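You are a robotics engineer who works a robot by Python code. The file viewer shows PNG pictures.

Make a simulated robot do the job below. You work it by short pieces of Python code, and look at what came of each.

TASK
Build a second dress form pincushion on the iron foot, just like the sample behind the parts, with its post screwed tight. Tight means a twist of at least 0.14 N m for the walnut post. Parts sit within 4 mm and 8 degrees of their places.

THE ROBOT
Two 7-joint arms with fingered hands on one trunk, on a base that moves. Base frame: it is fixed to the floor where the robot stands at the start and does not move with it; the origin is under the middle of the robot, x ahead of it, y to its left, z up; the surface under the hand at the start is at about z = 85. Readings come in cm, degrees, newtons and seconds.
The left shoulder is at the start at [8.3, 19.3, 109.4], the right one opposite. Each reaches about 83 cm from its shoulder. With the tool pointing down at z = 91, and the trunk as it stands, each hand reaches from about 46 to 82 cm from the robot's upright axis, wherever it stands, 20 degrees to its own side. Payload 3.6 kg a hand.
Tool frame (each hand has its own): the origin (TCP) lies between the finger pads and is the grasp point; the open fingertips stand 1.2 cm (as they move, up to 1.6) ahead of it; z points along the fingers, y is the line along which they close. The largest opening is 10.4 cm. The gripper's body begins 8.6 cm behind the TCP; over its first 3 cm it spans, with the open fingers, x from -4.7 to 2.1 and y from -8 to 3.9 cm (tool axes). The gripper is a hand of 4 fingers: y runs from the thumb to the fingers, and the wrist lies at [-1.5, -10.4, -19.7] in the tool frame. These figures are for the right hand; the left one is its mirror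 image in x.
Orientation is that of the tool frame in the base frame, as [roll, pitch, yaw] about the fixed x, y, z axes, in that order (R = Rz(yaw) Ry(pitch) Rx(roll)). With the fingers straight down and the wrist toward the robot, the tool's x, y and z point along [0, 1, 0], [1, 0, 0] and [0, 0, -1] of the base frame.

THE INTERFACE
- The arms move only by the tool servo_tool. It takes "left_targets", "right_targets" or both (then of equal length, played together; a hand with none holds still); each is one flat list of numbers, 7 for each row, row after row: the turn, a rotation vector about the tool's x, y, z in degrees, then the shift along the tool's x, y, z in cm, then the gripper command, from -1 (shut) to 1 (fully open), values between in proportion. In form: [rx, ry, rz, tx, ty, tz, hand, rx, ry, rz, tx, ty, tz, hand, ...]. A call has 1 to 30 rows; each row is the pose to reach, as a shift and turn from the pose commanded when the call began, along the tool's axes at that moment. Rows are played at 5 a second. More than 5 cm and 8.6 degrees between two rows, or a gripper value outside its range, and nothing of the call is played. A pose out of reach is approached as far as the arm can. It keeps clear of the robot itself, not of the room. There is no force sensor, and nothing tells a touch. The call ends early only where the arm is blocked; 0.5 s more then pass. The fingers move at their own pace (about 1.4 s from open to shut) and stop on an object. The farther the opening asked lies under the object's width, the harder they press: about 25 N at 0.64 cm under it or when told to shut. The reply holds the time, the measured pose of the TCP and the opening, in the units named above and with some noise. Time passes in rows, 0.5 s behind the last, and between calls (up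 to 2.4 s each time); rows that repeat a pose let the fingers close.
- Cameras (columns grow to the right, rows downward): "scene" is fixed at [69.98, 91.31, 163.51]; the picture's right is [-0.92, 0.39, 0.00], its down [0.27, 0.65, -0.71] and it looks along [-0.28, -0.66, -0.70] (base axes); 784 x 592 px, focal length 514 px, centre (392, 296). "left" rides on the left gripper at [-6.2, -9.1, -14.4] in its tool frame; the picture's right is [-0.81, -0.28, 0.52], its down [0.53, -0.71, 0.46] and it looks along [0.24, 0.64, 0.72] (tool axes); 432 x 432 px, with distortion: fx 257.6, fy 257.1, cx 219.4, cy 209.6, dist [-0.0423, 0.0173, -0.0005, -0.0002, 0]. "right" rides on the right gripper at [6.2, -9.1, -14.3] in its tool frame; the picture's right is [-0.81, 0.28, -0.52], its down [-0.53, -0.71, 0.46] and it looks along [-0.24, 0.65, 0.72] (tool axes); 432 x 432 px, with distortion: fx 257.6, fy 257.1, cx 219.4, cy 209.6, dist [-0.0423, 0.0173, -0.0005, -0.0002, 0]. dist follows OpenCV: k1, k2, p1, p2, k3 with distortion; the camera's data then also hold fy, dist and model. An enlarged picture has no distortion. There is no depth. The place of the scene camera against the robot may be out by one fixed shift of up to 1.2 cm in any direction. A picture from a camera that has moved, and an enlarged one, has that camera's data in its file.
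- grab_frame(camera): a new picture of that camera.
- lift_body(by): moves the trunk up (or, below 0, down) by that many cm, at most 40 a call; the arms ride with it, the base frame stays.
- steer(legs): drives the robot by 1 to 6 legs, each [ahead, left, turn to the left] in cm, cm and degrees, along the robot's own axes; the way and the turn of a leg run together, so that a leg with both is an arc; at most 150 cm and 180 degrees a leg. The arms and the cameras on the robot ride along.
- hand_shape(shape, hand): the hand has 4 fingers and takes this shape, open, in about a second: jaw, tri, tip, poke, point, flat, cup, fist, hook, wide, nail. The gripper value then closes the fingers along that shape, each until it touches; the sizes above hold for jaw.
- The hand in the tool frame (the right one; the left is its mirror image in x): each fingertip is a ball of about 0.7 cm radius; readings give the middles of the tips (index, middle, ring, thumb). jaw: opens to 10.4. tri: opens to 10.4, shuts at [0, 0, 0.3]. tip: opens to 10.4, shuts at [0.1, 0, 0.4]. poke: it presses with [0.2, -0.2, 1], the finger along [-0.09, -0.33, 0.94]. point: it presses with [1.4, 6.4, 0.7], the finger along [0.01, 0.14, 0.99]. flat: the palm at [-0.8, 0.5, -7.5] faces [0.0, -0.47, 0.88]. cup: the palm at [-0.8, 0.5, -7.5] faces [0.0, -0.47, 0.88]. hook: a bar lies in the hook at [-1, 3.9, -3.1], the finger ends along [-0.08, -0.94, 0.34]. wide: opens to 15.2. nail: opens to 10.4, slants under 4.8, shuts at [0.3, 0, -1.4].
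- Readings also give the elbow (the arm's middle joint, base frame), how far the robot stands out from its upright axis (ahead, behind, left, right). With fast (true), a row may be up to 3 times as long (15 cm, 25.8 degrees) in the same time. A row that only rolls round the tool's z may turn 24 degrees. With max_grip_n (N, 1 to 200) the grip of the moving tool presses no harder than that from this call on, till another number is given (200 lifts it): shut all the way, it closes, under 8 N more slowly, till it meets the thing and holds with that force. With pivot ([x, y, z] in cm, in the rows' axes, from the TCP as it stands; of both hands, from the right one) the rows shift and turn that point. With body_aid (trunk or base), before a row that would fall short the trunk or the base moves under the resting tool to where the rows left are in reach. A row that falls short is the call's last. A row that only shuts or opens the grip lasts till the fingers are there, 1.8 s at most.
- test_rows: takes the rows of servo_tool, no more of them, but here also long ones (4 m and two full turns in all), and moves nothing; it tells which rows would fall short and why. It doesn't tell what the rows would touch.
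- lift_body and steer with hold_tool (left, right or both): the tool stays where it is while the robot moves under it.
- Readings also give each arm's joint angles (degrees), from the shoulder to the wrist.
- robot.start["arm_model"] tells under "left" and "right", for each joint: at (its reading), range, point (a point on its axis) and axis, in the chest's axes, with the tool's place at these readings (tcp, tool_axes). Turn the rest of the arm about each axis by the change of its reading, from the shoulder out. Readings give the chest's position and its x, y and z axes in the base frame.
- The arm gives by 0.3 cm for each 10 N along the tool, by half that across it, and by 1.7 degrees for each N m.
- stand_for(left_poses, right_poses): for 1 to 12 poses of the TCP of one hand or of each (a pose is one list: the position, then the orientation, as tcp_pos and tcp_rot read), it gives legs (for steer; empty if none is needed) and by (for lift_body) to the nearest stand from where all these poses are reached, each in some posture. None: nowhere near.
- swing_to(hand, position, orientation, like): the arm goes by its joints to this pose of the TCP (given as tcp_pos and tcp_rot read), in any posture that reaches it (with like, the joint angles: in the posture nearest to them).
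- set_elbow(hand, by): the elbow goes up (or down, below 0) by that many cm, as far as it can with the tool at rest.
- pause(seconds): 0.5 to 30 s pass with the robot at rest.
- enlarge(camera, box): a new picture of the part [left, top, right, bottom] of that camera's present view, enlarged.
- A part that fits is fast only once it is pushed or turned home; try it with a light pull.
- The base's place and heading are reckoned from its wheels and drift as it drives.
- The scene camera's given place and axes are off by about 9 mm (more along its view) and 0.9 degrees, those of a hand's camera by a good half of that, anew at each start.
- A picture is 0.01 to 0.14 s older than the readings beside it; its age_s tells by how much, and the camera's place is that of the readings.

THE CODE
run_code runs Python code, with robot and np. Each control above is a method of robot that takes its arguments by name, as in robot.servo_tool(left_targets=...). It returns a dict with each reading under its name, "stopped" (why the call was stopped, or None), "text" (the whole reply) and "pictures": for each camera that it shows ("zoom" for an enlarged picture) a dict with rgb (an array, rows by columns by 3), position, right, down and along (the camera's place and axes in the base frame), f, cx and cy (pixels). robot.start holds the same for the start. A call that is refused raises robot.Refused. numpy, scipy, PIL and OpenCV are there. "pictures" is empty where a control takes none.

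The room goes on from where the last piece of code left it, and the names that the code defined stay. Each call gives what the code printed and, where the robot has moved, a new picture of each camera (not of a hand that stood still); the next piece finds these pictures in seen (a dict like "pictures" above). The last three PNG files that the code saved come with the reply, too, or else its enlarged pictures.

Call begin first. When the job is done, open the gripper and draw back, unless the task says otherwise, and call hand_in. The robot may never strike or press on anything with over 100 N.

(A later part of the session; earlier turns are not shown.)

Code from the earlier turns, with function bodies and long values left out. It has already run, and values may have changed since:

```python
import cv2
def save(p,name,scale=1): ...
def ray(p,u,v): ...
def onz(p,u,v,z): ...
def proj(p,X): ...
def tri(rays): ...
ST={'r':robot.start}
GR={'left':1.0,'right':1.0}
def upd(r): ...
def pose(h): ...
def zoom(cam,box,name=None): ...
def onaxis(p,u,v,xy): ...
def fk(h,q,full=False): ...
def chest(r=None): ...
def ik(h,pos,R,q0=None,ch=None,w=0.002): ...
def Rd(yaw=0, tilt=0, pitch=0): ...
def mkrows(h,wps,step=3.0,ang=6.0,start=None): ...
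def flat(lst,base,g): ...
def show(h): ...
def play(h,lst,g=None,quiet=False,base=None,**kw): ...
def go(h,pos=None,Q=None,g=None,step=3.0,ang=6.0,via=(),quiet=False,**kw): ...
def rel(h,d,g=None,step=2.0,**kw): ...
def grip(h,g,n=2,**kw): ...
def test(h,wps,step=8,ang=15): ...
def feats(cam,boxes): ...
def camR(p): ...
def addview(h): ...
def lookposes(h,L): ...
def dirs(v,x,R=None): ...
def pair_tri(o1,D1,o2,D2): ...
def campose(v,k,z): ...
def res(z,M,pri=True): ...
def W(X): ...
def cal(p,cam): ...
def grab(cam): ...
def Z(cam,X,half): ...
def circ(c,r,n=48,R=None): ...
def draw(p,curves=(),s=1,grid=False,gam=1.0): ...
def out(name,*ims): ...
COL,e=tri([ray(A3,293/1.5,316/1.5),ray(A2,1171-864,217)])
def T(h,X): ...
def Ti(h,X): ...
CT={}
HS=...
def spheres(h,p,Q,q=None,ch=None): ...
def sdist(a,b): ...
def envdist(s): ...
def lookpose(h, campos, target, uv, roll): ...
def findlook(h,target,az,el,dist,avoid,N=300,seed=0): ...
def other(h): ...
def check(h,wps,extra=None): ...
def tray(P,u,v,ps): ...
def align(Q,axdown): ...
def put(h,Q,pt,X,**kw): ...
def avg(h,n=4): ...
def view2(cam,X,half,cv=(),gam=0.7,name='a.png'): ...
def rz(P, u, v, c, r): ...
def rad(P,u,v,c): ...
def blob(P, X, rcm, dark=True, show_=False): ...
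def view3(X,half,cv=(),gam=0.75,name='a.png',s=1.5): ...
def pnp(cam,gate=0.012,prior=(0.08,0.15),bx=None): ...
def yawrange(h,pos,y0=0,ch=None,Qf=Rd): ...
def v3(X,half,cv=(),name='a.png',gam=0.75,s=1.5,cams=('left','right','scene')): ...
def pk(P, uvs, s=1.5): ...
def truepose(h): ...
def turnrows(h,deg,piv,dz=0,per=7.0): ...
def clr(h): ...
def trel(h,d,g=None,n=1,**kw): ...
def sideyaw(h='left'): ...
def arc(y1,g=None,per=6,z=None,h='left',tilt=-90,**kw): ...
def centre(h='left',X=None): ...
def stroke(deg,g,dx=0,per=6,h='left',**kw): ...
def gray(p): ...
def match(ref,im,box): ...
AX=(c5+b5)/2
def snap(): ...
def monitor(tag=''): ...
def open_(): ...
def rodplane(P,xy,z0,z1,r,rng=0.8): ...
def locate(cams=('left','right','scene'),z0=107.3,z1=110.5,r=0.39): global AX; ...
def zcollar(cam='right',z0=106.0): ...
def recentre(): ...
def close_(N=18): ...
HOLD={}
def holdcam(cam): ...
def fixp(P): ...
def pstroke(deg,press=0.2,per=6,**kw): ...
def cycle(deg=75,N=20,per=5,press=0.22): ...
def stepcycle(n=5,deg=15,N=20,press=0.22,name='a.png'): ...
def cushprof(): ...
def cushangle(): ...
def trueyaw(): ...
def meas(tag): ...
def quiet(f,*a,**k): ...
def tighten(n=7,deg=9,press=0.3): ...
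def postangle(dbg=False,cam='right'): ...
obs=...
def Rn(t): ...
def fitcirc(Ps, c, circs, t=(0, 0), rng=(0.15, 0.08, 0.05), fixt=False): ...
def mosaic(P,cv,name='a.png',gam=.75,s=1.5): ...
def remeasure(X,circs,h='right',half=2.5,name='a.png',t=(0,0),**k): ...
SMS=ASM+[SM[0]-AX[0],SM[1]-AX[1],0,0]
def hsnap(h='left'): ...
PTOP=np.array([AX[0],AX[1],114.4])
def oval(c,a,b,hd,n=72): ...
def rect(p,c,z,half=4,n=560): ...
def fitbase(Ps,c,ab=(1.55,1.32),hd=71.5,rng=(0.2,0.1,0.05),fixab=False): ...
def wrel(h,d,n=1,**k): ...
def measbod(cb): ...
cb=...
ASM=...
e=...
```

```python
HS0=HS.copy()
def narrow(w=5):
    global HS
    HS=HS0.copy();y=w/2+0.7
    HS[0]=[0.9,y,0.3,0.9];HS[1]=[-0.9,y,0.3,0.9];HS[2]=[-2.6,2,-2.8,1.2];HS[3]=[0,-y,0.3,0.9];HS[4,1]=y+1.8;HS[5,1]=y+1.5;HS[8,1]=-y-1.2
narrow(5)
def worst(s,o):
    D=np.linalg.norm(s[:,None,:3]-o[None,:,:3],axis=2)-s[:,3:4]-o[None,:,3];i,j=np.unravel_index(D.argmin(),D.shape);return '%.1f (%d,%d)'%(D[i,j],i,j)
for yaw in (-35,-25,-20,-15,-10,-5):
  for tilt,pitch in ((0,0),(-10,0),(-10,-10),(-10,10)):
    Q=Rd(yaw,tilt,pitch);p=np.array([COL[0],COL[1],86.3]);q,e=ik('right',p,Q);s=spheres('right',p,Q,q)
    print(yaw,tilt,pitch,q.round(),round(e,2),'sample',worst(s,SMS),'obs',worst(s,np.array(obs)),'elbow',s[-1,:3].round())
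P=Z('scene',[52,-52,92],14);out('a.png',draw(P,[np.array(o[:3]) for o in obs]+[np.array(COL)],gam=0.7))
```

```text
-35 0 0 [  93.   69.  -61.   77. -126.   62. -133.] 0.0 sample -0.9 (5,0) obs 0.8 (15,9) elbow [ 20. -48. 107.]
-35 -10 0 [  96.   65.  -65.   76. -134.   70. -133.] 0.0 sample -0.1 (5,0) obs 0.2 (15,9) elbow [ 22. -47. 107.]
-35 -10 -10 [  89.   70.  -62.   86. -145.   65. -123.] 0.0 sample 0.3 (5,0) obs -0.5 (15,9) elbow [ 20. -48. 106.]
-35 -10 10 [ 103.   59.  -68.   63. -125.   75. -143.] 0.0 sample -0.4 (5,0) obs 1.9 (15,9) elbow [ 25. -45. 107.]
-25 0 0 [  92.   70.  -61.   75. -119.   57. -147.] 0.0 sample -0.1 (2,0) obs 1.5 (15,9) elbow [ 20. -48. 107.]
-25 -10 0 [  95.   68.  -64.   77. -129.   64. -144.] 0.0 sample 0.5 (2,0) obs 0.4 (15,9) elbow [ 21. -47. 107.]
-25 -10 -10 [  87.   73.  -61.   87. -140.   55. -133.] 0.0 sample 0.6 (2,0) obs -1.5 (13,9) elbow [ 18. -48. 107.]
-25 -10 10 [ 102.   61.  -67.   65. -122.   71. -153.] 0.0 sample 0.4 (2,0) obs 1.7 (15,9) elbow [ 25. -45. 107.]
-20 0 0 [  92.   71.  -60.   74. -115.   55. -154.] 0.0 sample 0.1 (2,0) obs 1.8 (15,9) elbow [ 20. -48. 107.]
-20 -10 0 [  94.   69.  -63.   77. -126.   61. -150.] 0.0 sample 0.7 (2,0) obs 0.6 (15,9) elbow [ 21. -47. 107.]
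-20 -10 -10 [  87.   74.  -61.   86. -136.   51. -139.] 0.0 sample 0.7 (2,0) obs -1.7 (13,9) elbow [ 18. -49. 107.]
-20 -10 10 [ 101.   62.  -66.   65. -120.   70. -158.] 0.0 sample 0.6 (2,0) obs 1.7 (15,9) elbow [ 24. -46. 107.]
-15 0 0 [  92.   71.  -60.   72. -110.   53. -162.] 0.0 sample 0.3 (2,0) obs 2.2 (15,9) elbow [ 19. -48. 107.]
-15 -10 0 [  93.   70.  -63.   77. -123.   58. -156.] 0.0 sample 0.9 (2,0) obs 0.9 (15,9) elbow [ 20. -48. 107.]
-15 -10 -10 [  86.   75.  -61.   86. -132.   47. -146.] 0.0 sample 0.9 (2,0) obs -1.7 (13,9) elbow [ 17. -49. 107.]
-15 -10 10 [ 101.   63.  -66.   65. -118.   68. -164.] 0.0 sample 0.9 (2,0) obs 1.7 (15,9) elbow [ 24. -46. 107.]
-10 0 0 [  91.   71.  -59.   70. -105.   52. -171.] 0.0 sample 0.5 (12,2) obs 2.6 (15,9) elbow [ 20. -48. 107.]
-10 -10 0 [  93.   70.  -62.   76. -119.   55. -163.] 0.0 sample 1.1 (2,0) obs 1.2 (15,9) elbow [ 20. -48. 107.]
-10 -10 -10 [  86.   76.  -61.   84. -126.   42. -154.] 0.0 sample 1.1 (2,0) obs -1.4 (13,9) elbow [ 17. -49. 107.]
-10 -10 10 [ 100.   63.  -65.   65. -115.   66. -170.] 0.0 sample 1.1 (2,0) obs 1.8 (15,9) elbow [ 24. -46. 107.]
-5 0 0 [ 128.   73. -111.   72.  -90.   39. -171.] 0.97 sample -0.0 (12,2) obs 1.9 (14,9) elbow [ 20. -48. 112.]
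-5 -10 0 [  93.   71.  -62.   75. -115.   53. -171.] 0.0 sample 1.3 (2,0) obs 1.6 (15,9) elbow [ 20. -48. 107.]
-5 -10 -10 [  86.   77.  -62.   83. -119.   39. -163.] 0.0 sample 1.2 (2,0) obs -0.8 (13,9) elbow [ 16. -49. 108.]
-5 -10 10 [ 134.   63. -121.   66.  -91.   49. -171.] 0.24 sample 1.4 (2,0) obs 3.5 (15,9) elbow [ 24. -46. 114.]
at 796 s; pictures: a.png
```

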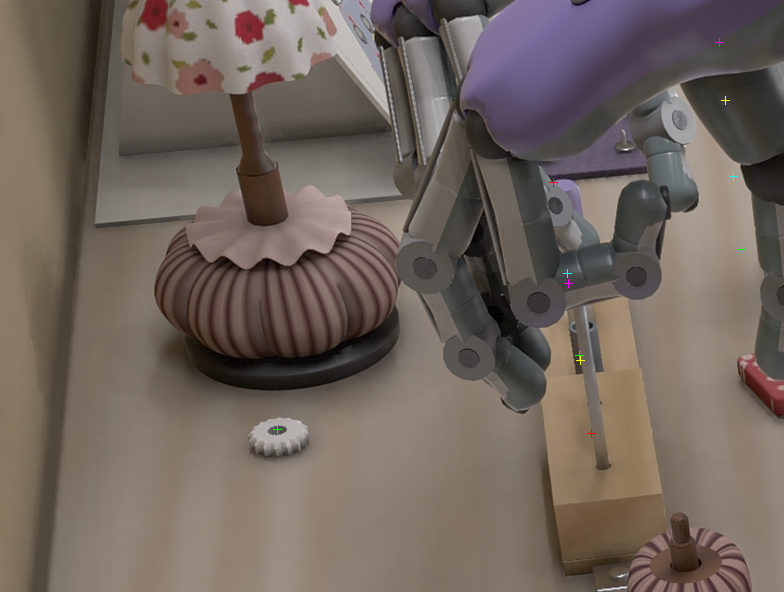

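```python
narrow(7)
OBL=(np.array([44,31,115.]),Rd(-15,-35))
wl=[(np.array([49,20,121.]),Rd(-17,-15)),OBL]
check('left',wl,ASM);r=test('left',wl)
Qc=Rd(-15,-7)
wr=[(np.array([52,-22,113.]),Rd(15,20)),(np.array([57,-36,108.]),Rd(-5,3)),(np.array([60,-46,100.]),Qc)]
check('right',wr,np.vstack([SMS,np.array(obs),ASM]));r2=test('right',wr)
```

```text
env 21.4 other 18.3 extra 4.7 ikerr 0.00 margin 14 [111.  82. -43.  99. 121. -84.  22.]
4 every row is in reach
left fingertips at the last pose, as now bent (base frame): [[47.3, 29.1, 115.2], [47.7, 30.5, 114.1], [44.7, 36.2, 118.1], [40.3, 31.8, 114.7]]
env 2.5 other 18.9 extra 8.5 ikerr 0.00 margin 18 [ 110.   65.  -59.   83. -121.   80. -154.]
6 every row is in reach
right fingertips at the last pose, as now bent (base frame): [[62.4, -46.2, 99.5], [62.0, -47.9, 99.7], [61.7, -49.4, 100.3], [57.3, -45.5, 99.7]]
at 796 s; pictures: scene
```

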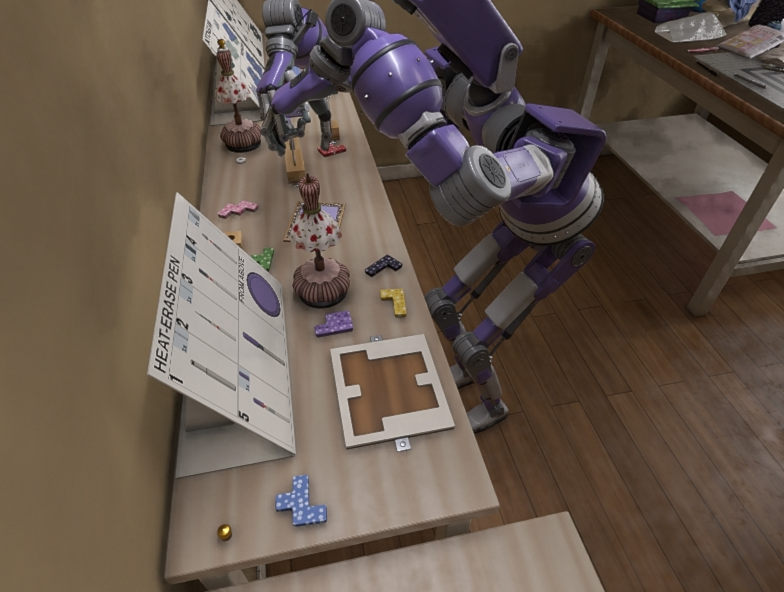

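```python
go('left',OBL[0],OBL[1],via=wl[:-1])
HOLD.clear()
upd(robot.hand_shape(shape='tri',hand='right'));GR['right']=1
grip('right',0.0,2)
go('right',wr[-1][0],Qc,via=wr[:-1],step=2.5,ang=5)
upd(robot.pause(seconds=0.6))
Pr=fixp(Z('right',COL,3));Ps=Z('scene',[54,-50,97],16);Ps2=Z('scene',COL,3)
out('a.png',draw(Pr,[np.array(COL)],s=1.37,gam=0.8),draw(Ps,[np.array(o[:3]) for o in obs],gam=0.7))
```

```text
left [44.0, 30.9, 115.05] [179.8, 34.8, 75.2] w 5.8 q [105.4, 82.1, -37.3, 99.3, 119.6, -83.7, 22.1] stop None
w 4.95 [[0.89, 3.11, 0.39], [-0.86, 3.33, 0.4], [-2.52, -0.75, -5.54], [0.06, -3.28, 0.3]] None
right [59.75, -46.1, 100.02] [-179.7, 6.7, 75.0] w 5.14 q [107.3, 65.3, -55.8, 83.0, -121.2, 80.4, -154.9] stop None
at 805 s; pictures: scene, right, left, a.png
```

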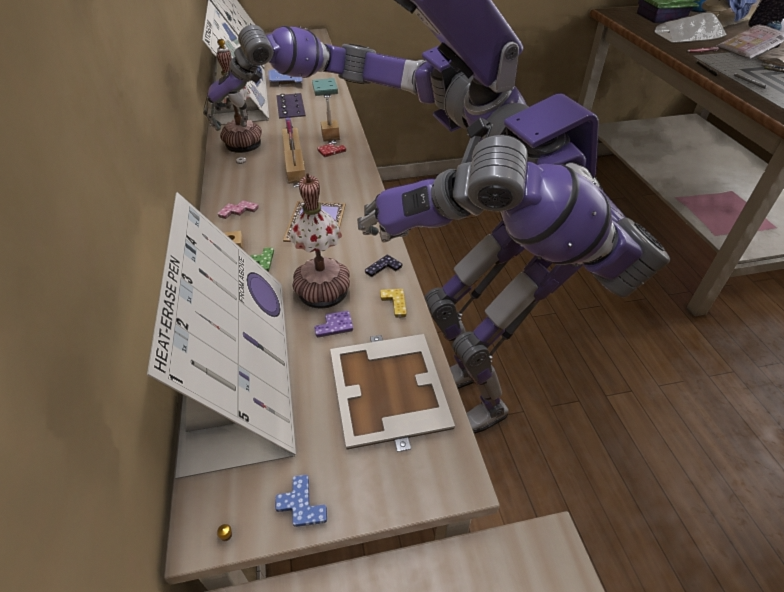

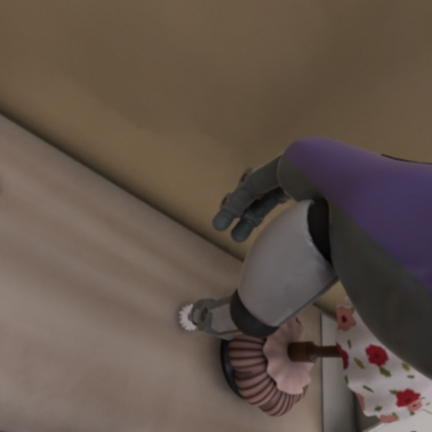

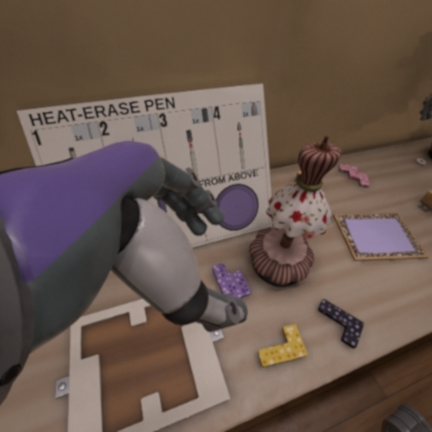

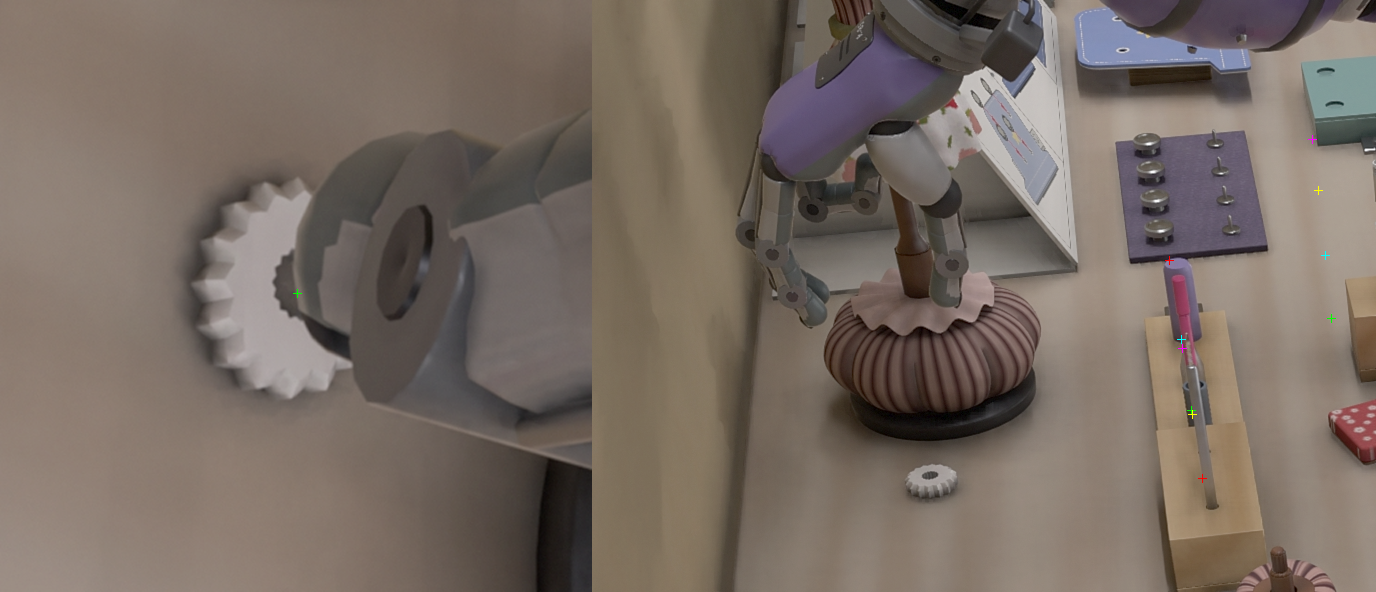

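```python
Pprev=Ps
av=np.vstack([ASM,spheres('right',*pose('right'),ST['r']['right_joint angles'])])
res_=findlook('left',[45,-46,100],(97,120),(0,8),(45,75),av,N=500)
```

```text
6.3 [ 38.94   6.14 105.59] [115.94  -8.92   5.11] [ 44.86  31.26   0.84 124.93 122.88 -63.36 -56.91] [101.15   2.04  70.18 297.7  263.96]
5.4 [ 46.92 -15.57 103.43] [138.91 -26.42  17.58] [ 89.73  22.7  -58.67 121.38  44.53 -43.47  -2.67] [103.57   6.14  45.53 290.39 144.44]
5.4 [ 41.72 -13.28 108.66] [125.53 -34.6    9.65] [ 87.94  31.36 -54.43 127.79  70.26 -28.09 -29.87] [103.59   6.44  50.63 310.38 228.47]
5.4 [ 38.51   1.31 109.11] [113.35   1.64   3.27] [ 52.7   33.57 -11.13 127.93 120.17 -49.58 -42.77] [102.27   5.56  65.87 295.64 294.09]
5.3 [ 41.57   6.71 110.86] [117.2  -21.93   0.51] [ 60.86  31.95  -2.82 116.82 126.84 -69.01 -63.18] [ 97.22   5.55  70.87 313.61 275.68]
at 805 s; pictures: none, as the robot has not moved
```

```python
def pix(h,p,Q,X):
    cp=p+Q.apply(CT[h][0]);Rc=Q*CT[h][1];Y=Rc.inv().apply(np.atleast_2d(X)-cp);return (257.6*Y[:,:2]/Y[:,2:]+[219,210]).round(),cp.round(1)
pens=np.array([[45.8,-39,98],[44.5,-46,99],[43.5,-51,97]])
for p,Q in [([48,-50,112],Qc),([45,-48,113],Rd(-15,0)),([44,-50,113],Rd(-15,0,-10)),([42,-52,113],Rd(-15,0)),([46,-42,110],Rd(-45,0))]:
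    p=np.array(p,float);print(p,pix('right',p,Q,pens));check('right',[(np.array([56,-45,112.]),Qc),(p,Q)],np.vstack([SMS,np.array(obs),ASM]))
```

```text
[ 48. -50. 112.] (array([[  3., 295.],
       [ 92., 326.],
       [135., 346.]]), array([ 41.7, -40.1, 125.2]))
env 3.7 other 60.8 extra 6.4 ikerr 0.00 margin 11 [ 119.   80.  -49.   94. -110.   97. -161.]
[ 45. -48. 113.] (array([[ 63., 281.],
       [134., 306.],
       [171., 326.]]), array([ 38.3, -39.7, 127. ]))
env 3.7 other 60.8 extra 8.9 ikerr 0.00 margin 14 [ 119.   85.  -48.   99. -101.   96. -156.]
[ 44. -50. 113.] (array([[ 24., 290.],
       [104., 315.],
       [145., 339.]]), array([ 35. , -41.1, 125.3]))
env 3.7 other 60.8 extra 8.2 ikerr 0.00 margin 14 [ 117.   97.  -51.  106.  -99.   80. -156.]
[ 42. -52. 113.] (array([[ 30., 242.],
       [103., 268.],
       [142., 292.]]), array([ 35.3, -43.7, 127. ]))
env 3.7 other 60.8 extra 7.1 ikerr 0.00 margin 9 [ 119.   92.  -48.   96.  -98.   94. -163.]
[ 46. -42. 110.] (array([[132., 314.],
       [203., 299.],
       [231., 296.]]), array([ 44.3, -31.4, 124. ]))
env 3.7 other 57.0 extra 9.0 ikerr 0.00 margin 2 [ 117.   76.  -50.  113. -117.  113. -114.]
at 805 s; pictures: none, as the robot has not moved
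```

```python
go('right',[46,-47,113],Rd(-15,0),via=[(np.array([56,-45,112.]),Qc)])
upd(robot.pause(seconds=0.6))
Pr=fixp(Z('right',[44.5,-45,95],11));Ps=Z('scene',[44.5,-45,95],8)
out('a.png',draw(Pr,[],s=2,gam=0.8),draw(Ps,[],gam=0.7))
```

```text
right [46.03, -46.85, 112.86] [179.7, 0.4, 74.8] w 5.14 q [116.4, 82.9, -44.9, 99.9, -103.1, 97.2, -154.2] stop None
at 808 s; pictures: scene, right, a.png
```

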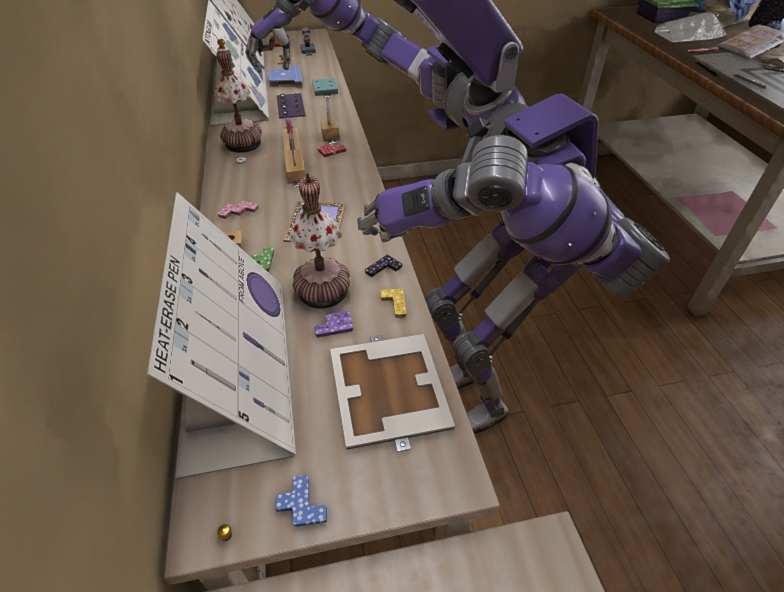

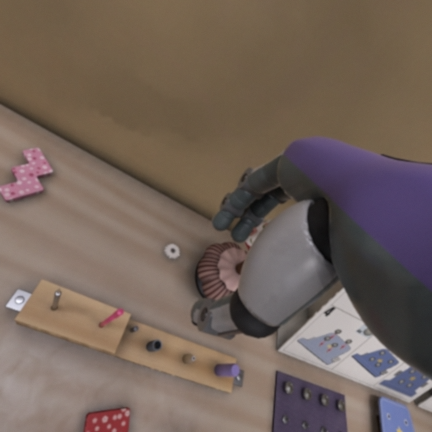

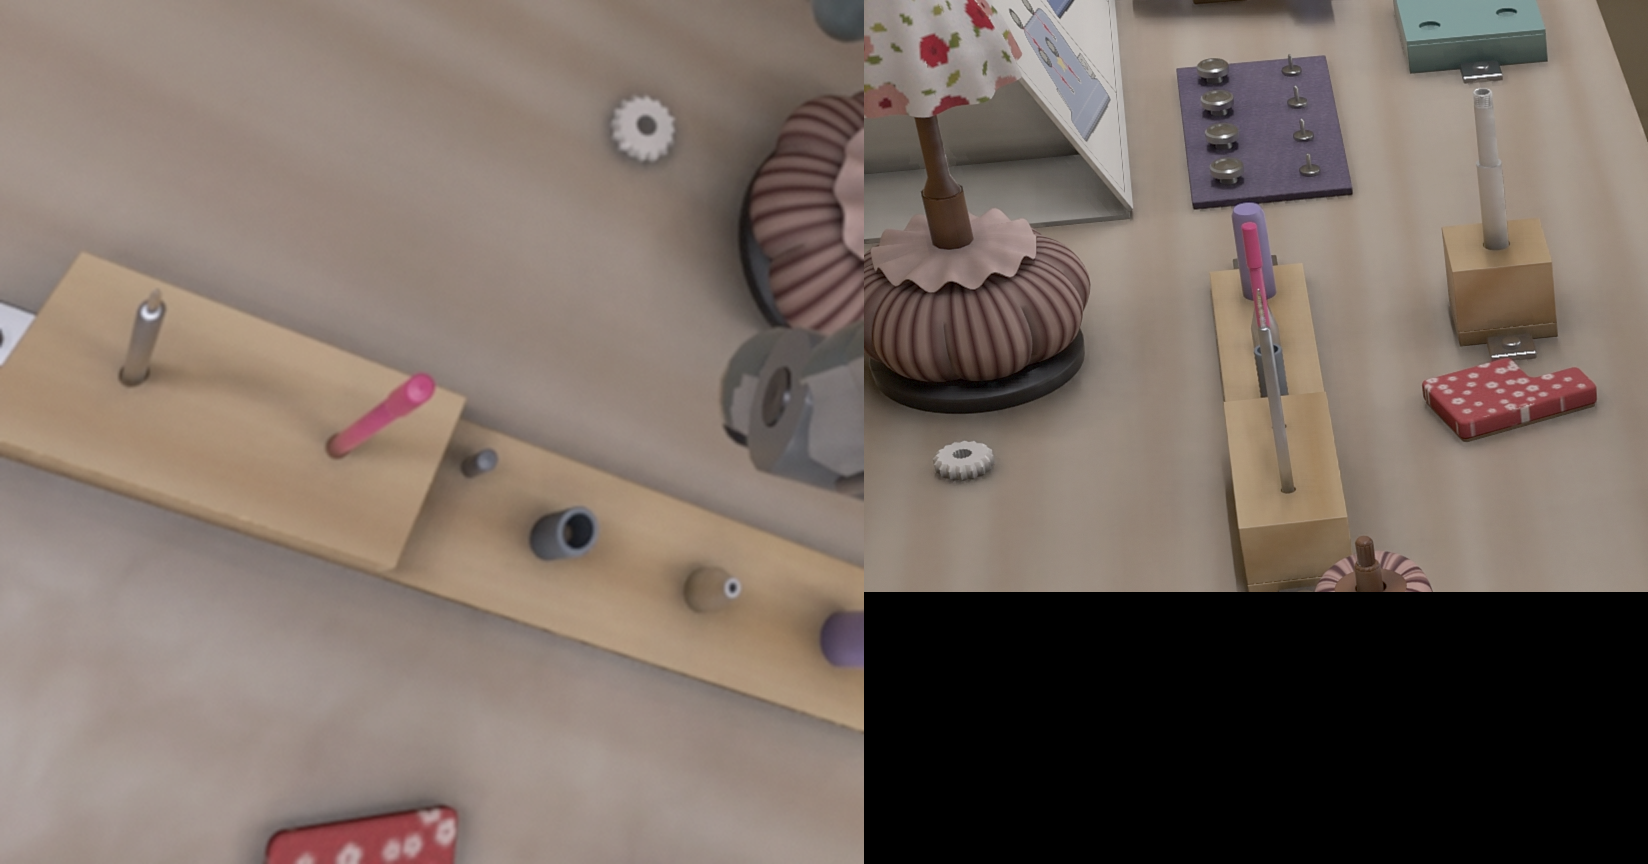

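```python
def t2(a,b):
    X,e=tri([ray(Pr,a[0]/2,a[1]/2),ray(Ps,b[0]-864,b[1])]);print(X,np.round(e,2));return X
pw=t2((156,292),(1258,290));pp=t2((421,385),(1249,226));pc=t2((647,124),(962,454));pb=t2((134,376),(1288,488))
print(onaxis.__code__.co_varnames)
o,d=ray(Ps,1483-864,92);print('white barrel top ~',o+d*((-58-o[1])/d[1]))
PENS=np.array([np.r_[pw,0.3],np.r_[pw-[0,0,2],0.4],np.r_[pp,0.4],np.r_[pp-[0,0,2],0.4],[41.8,-63,92,1]])
print(PENS)
narrow(5)
for yaw in (-25,-15,-10):
  for tilt in (0,-5,-8):
    Q=Rd(yaw,tilt);p=np.array([COL[0],COL[1],86.3]);q,e=ik('right',p,Q);s=spheres('right',p,Q,q)
    w=s[13,:3];el=s[-1,:3];s2=np.vstack([s]+[np.r_[w+(el-w)*t,6] for t in (0.05,0.1,0.15,0.2)])
    print(yaw,tilt,q.round(),round(e,2),'sample',worst(s,SMS),'pens',worst(s2,PENS),'barrel',worst(s2,np.array(obs)[:4]),'wrist',w.round(1))
```

```text
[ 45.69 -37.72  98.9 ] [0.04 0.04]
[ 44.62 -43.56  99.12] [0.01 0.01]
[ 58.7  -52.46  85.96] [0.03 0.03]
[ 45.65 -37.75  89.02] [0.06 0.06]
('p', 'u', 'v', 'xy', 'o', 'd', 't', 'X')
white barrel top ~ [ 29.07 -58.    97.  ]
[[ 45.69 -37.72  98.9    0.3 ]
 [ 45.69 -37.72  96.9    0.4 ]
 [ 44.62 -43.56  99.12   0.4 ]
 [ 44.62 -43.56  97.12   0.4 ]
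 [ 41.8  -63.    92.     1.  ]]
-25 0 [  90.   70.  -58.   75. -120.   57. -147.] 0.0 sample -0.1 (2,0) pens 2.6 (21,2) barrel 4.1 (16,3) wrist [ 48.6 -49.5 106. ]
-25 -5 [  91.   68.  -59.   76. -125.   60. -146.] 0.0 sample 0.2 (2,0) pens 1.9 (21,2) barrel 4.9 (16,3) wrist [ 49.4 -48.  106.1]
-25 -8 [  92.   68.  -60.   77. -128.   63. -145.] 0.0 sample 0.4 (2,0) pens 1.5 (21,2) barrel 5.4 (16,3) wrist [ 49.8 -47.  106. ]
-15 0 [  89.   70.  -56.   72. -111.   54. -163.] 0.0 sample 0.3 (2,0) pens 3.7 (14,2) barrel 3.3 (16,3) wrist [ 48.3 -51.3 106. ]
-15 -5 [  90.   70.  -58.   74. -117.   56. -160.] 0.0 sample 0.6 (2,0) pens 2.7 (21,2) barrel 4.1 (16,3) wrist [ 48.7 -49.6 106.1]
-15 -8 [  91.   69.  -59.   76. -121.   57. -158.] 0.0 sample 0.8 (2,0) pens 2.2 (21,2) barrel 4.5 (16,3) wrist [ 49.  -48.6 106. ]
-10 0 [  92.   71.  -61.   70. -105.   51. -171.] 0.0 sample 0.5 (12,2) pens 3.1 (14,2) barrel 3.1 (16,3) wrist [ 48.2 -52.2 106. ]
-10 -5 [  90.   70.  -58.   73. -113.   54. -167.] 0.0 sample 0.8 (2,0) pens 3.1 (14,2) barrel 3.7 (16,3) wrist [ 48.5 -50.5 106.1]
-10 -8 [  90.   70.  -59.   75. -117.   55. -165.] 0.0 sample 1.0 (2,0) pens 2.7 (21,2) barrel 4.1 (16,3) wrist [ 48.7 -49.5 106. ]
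at 808 s; pictures: none, as the robot has not moved
```

```python
COL=np.array([58.7,-52.48,85.97]);Qc=Rd(-15,-4)
EX=np.vstack([SMS,PENS,[[29.1,-58,97,1],[29.1,-58,93,1]]])
wr=[(np.array([56,-46,111.]),Qc),(np.array([59.6,-48,101.]),Qc),(np.array([59.3,-50.3,93.5]),Qc),(np.array([58.85,-51.9,89.7]),Qc)]
check('right',wr,EX);r=test('right',wr)
if 'every row' in r['text']:
    go('right',wr[2][0],Qc,g=-0.08,via=wr[:2],step=2.0)
    upd(robot.pause(seconds=0.5))
    go('right',wr[3][0],Qc,step=1.0)
    upd(robot.pause(seconds=0.5))
    Pr=fixp(Z('right',COL,4.5));Ps=Z('scene',[54,-52,95],14)
    out('a.png',draw(Pr,[np.array(COL)],s=1.37,gam=0.8),draw(Ps,[],gam=0.7))
```

```text
env 2.0 other 62.7 extra 2.0 ikerr 0.00 margin 12 [  93.   70.  -57.   76. -116.   60. -160.]
6 every row is in reach
right fingertips at the last pose, as now bent (base frame): [[62.2, -51.9, 89.3], [61.8, -53.6, 89.4], [57.6, -53.7, 95.4], [55.5, -51.0, 89.5]]
right [59.34, -50.23, 93.48] [-179.8, 3.6, 75.0] w 4.74 q [99.3, 69.5, -57.3, 77.9, -116.2, 66.6, -158.8] stop None
right [58.76, -52.08, 89.74] [179.8, 4.1, 74.9] w 4.74 q [94.5, 70.7, -58.2, 76.2, -115.9, 59.9, -159.8] stop None
at 814 s; pictures: scene, right, a.png
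```

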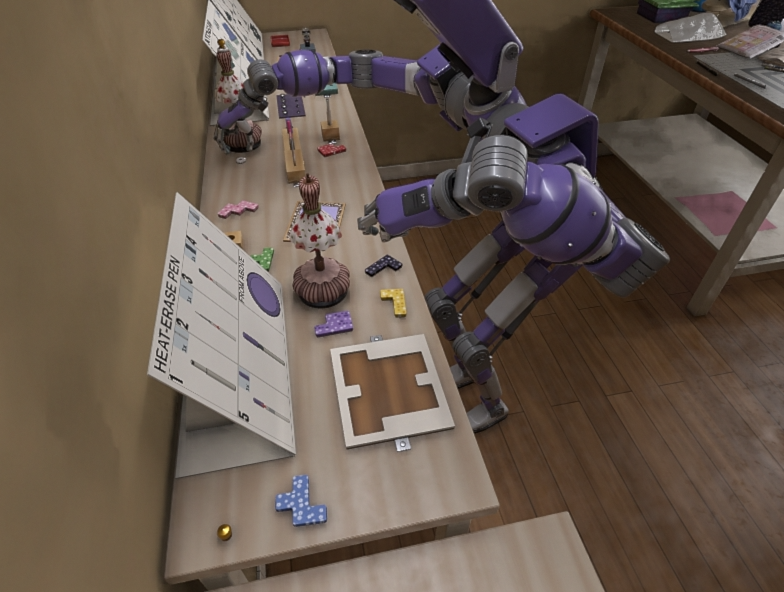

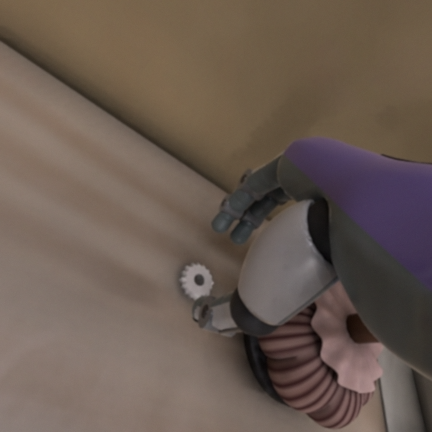

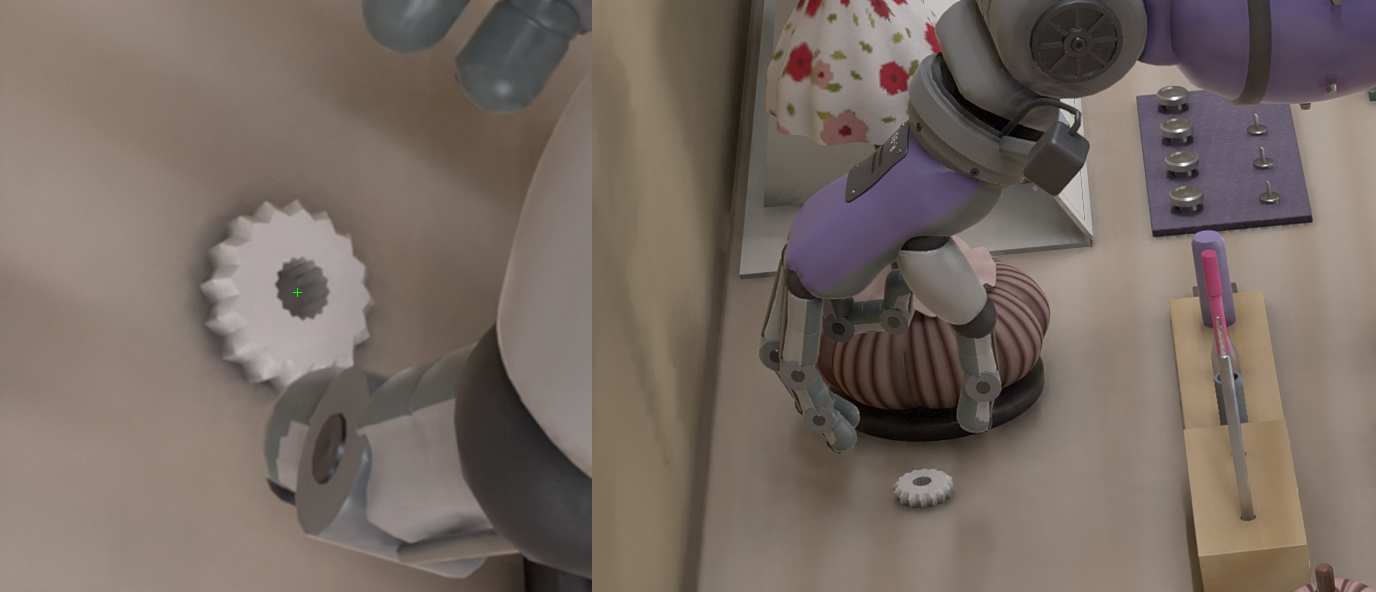

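```python
Ps2=Z('scene',COL,2)
X,e=tri([ray(Pr,302/1.37,288.5/1.37),ray(Ps,922-592,481)]);print(X,e,onz(Pr,302/1.37,288.5/1.37,85.97))
Xc=onz(Pr,302/1.37,288.5/1.37,85.97)
go('right',Xc+[0,0,1.6],Qc,step=0.8)
upd(robot.pause(seconds=0.5))
go('right',Xc+[0,0,0.42],Qc,step=0.4)
upd(robot.pause(seconds=0.5));print(pose('right')[0])
Pr=fixp(Z('right',COL,4.5));Ps=Z('scene',[56,-52,90],8)
out('a.png',draw(Pr,[np.array(Xc)],s=1.37,gam=0.8),draw(Ps,[],gam=0.7))
```

```text
[ 58.73 -52.52  86.  ] [0.04092757739104291, 0.04092757739104718] [ 58.78 -52.56  85.97]
right [58.86, -52.52, 87.53] [-179.8, 3.9, 75.4] w 4.74 q [92.4, 70.1, -58.7, 73.9, -115.1, 56.8, -161.4] stop None
right [58.85, -52.61, 86.43] [-179.8, 4.0, 75.0] w 4.74 q [91.1, 69.8, -59.0, 73.7, -115.8, 55.4, -160.2] stop None
[ 58.85 -52.61  86.42]
at 817 s; pictures: scene, right, a.png
```

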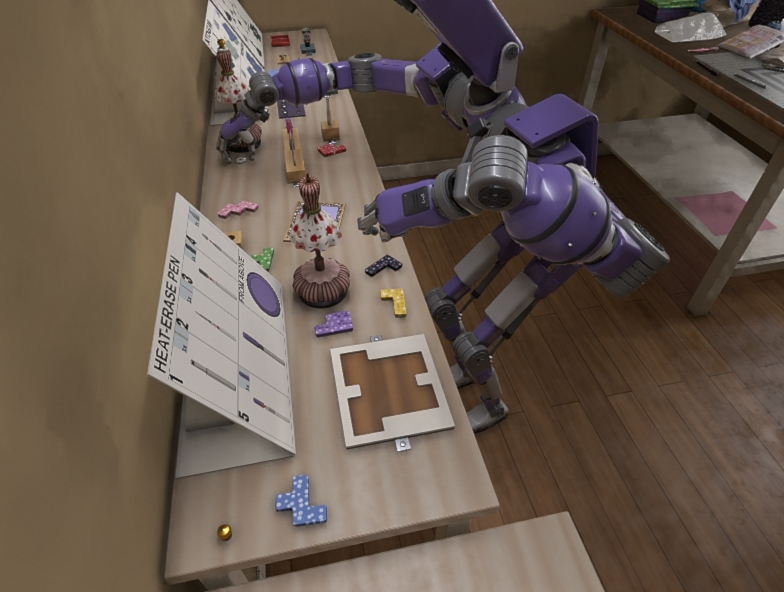

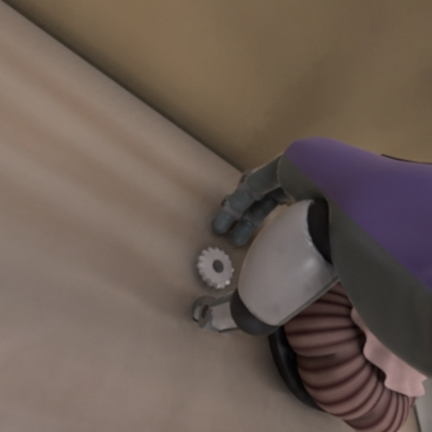

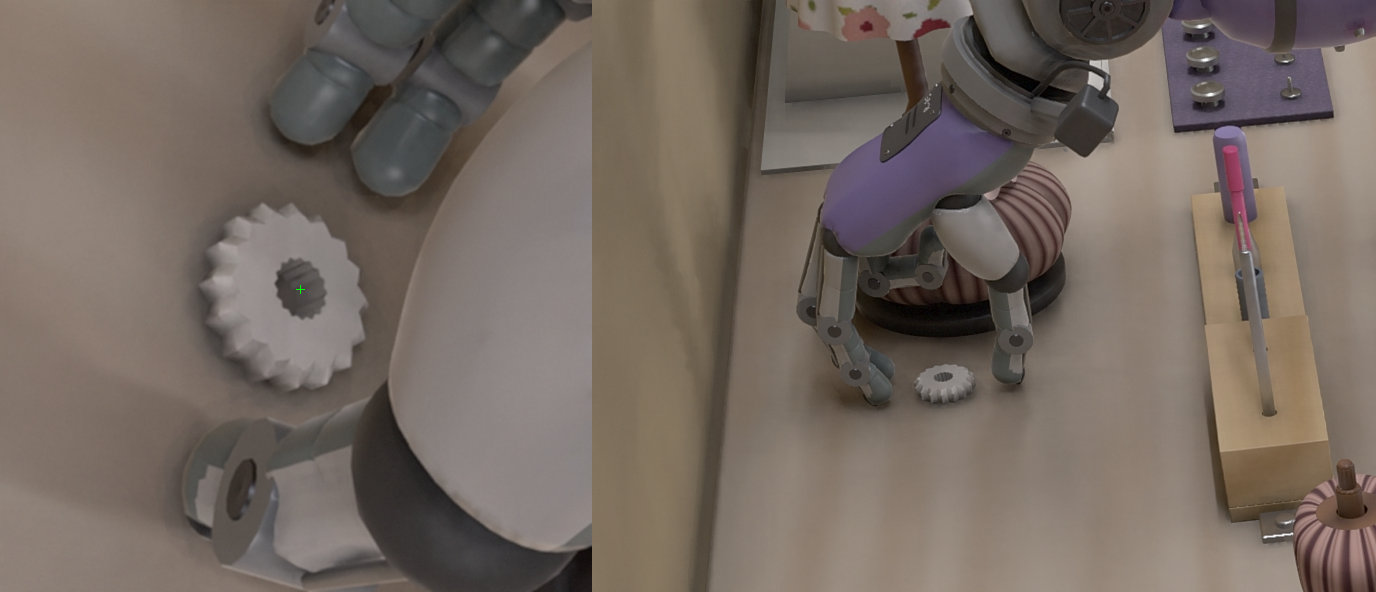

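```python
wrel('right',[-0.05,0.03,-0.24],n=2)
grip('right',-0.75,5,max_grip_n=5)
print(pose('right')[0])
P0=fixp(Z('right',T('right',[0,0,0.4]),3.5))
wrel('right',[0,0.1,0.8],n=3)
wrel('right',[0.1,0.5,1.7],n=3);print(ST['r']['right_fingertips'])
P1=fixp(Z('right',T('right',[0,0,0.4]),3.5));Ps=Z('scene',T('right',[0,0,0]),5)
out('a.png',draw(P0,[],s=1.37,gam=0.8),draw(P1,[],s=1.37,gam=0.8),draw(Ps,[],gam=0.7)[:,192:592])
```

```text
right [58.69, -52.43, 86.31] [-179.9, 4.0, 74.9] w 4.75 q [90.9, 70.0, -59.1, 74.2, -116.0, 55.2, -159.7] stop None
w 2.14 [[0.91, 1.61, 0.27], [-0.88, 1.67, 0.42], [-2.5, -0.66, -6.22], [0.01, -1.92, 0.29]] None
[ 58.75 -52.44  86.29]
right [58.58, -52.29, 86.95] [-179.8, 4.1, 75.0] w 2.07 q [91.4, 70.2, -58.8, 74.8, -116.0, 56.3, -159.7] stop None
right [58.74, -51.81, 88.63] [-179.9, 4.1, 75.0] w 2.0 q [93.2, 70.4, -58.1, 76.1, -116.2, 59.1, -159.3] stop None
[[0.88, 1.61, 0.36], [-0.84, 1.58, 0.48], [-2.5, -0.47, -6.48], [-0.1, -1.86, 0.28]]
at 822 s; pictures: scene, right, a.png
```

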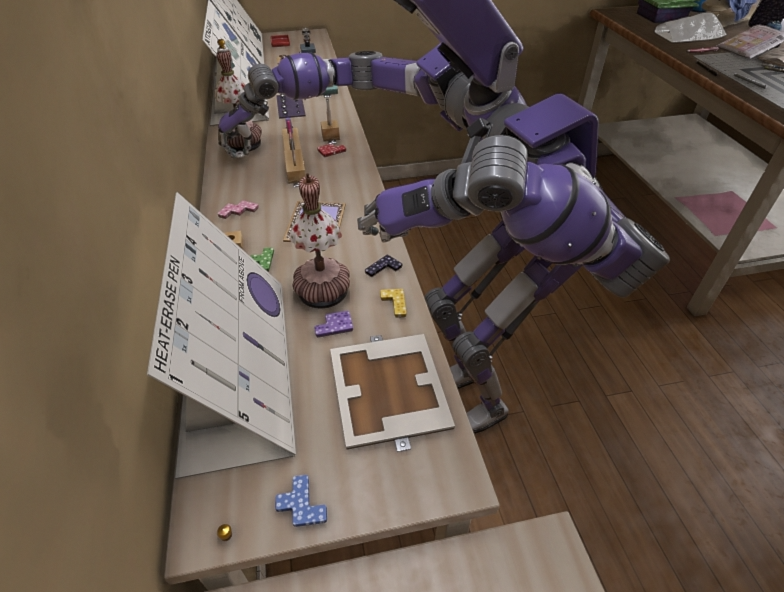

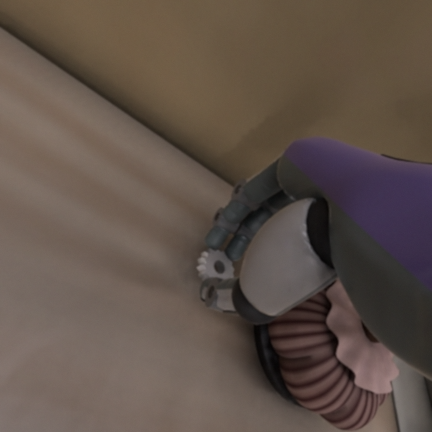

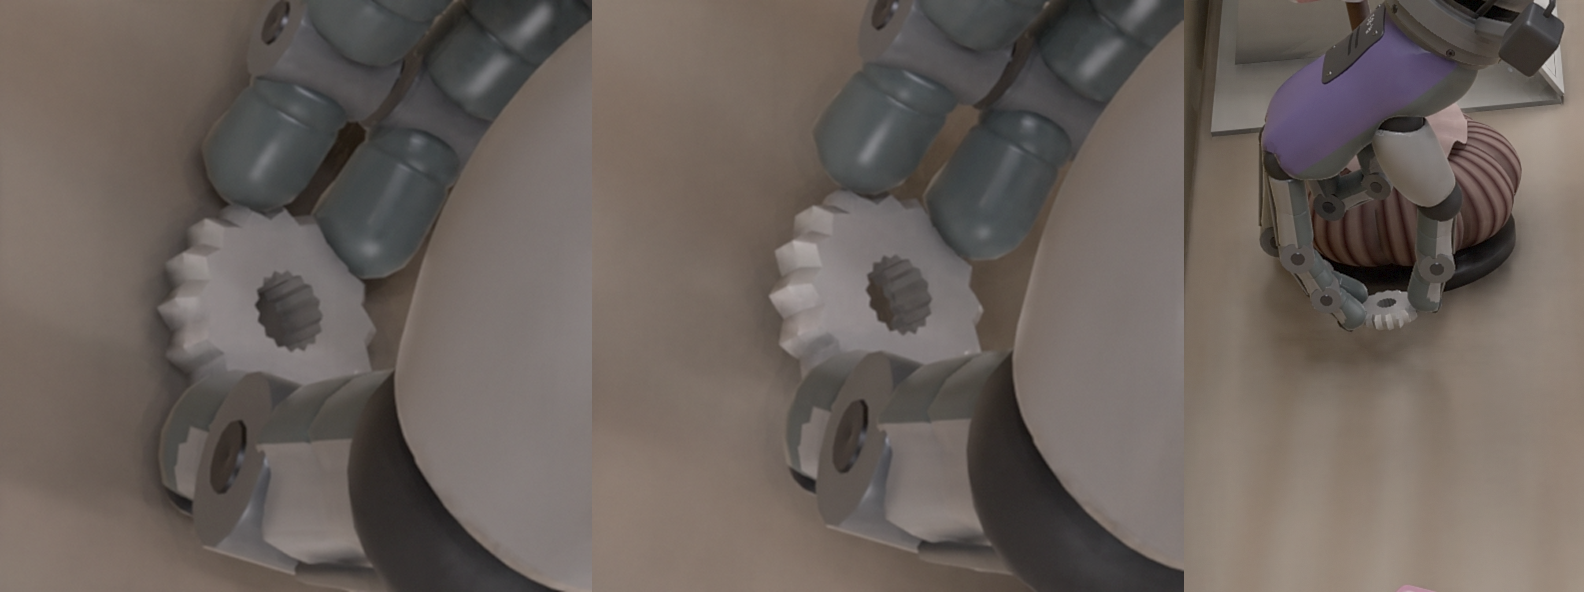

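```python
bx=[185,232,257,304]
ims=[]
for k in range(3):
    ims.append(zoom('right',bx));upd(robot.pause(seconds=2.5));print(ST['r']['right_gripper_width'],ST['r']['right_fingertips'])
ims.append(zoom('right',bx))
out('a.png',*[draw(cal(p,'right'),[],gam=0.8) for p in ims])
```

```text
1.21 [[0.88, 1.34, 0.37], [-0.87, 1.42, 0.39], [-2.54, -0.67, -5.52], [0.01, -1.27, 0.32]]
1.21 [[0.88, 1.34, 0.37], [-0.87, 1.42, 0.39], [-2.54, -0.67, -5.52], [0.01, -1.27, 0.32]]
1.21 [[0.88, 1.34, 0.37], [-0.87, 1.42, 0.39], [-2.54, -0.67, -5.52], [0.01, -1.27, 0.32]]
at 829 s; pictures: scene, right, a.png
```

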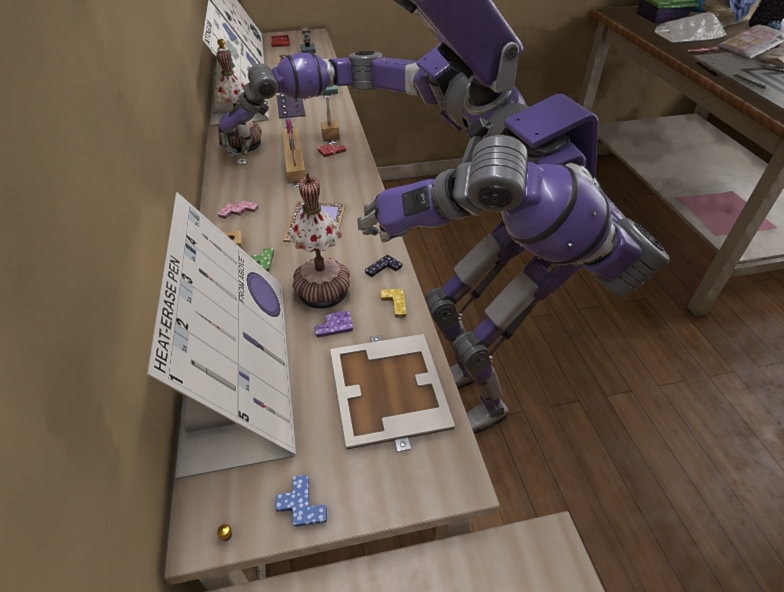

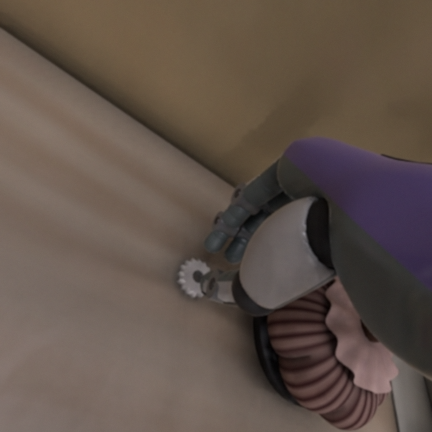

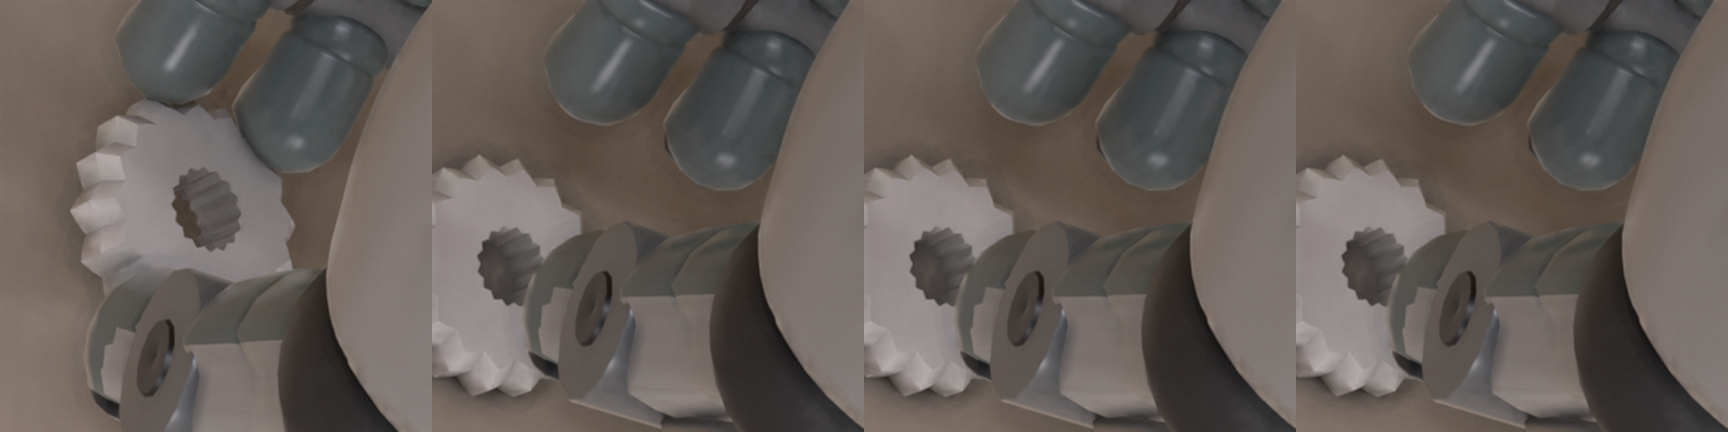

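```python
grip('right',-0.05,3)
Xg=T('right',[0,0,2.6])
Pr=fixp(Z('right',Xg,3.0));Ps=Z('scene',Xg,3)
im=draw(Ps,[],gam=0.8)[196:396,292:492]
out('a.png',draw(Pr,[],s=1.5,gam=0.8),cv2.resize(np.array(im),None,fx=3.2,fy=3.2,interpolation=cv2.INTER_CUBIC))
```

```text
w 4.85 [[0.85, 3.18, 0.38], [-0.9, 3.21, 0.46], [-2.54, -0.67, -5.52], [-0.05, -3.31, 0.27]] None
at 830 s; pictures: scene, right, a.png
```

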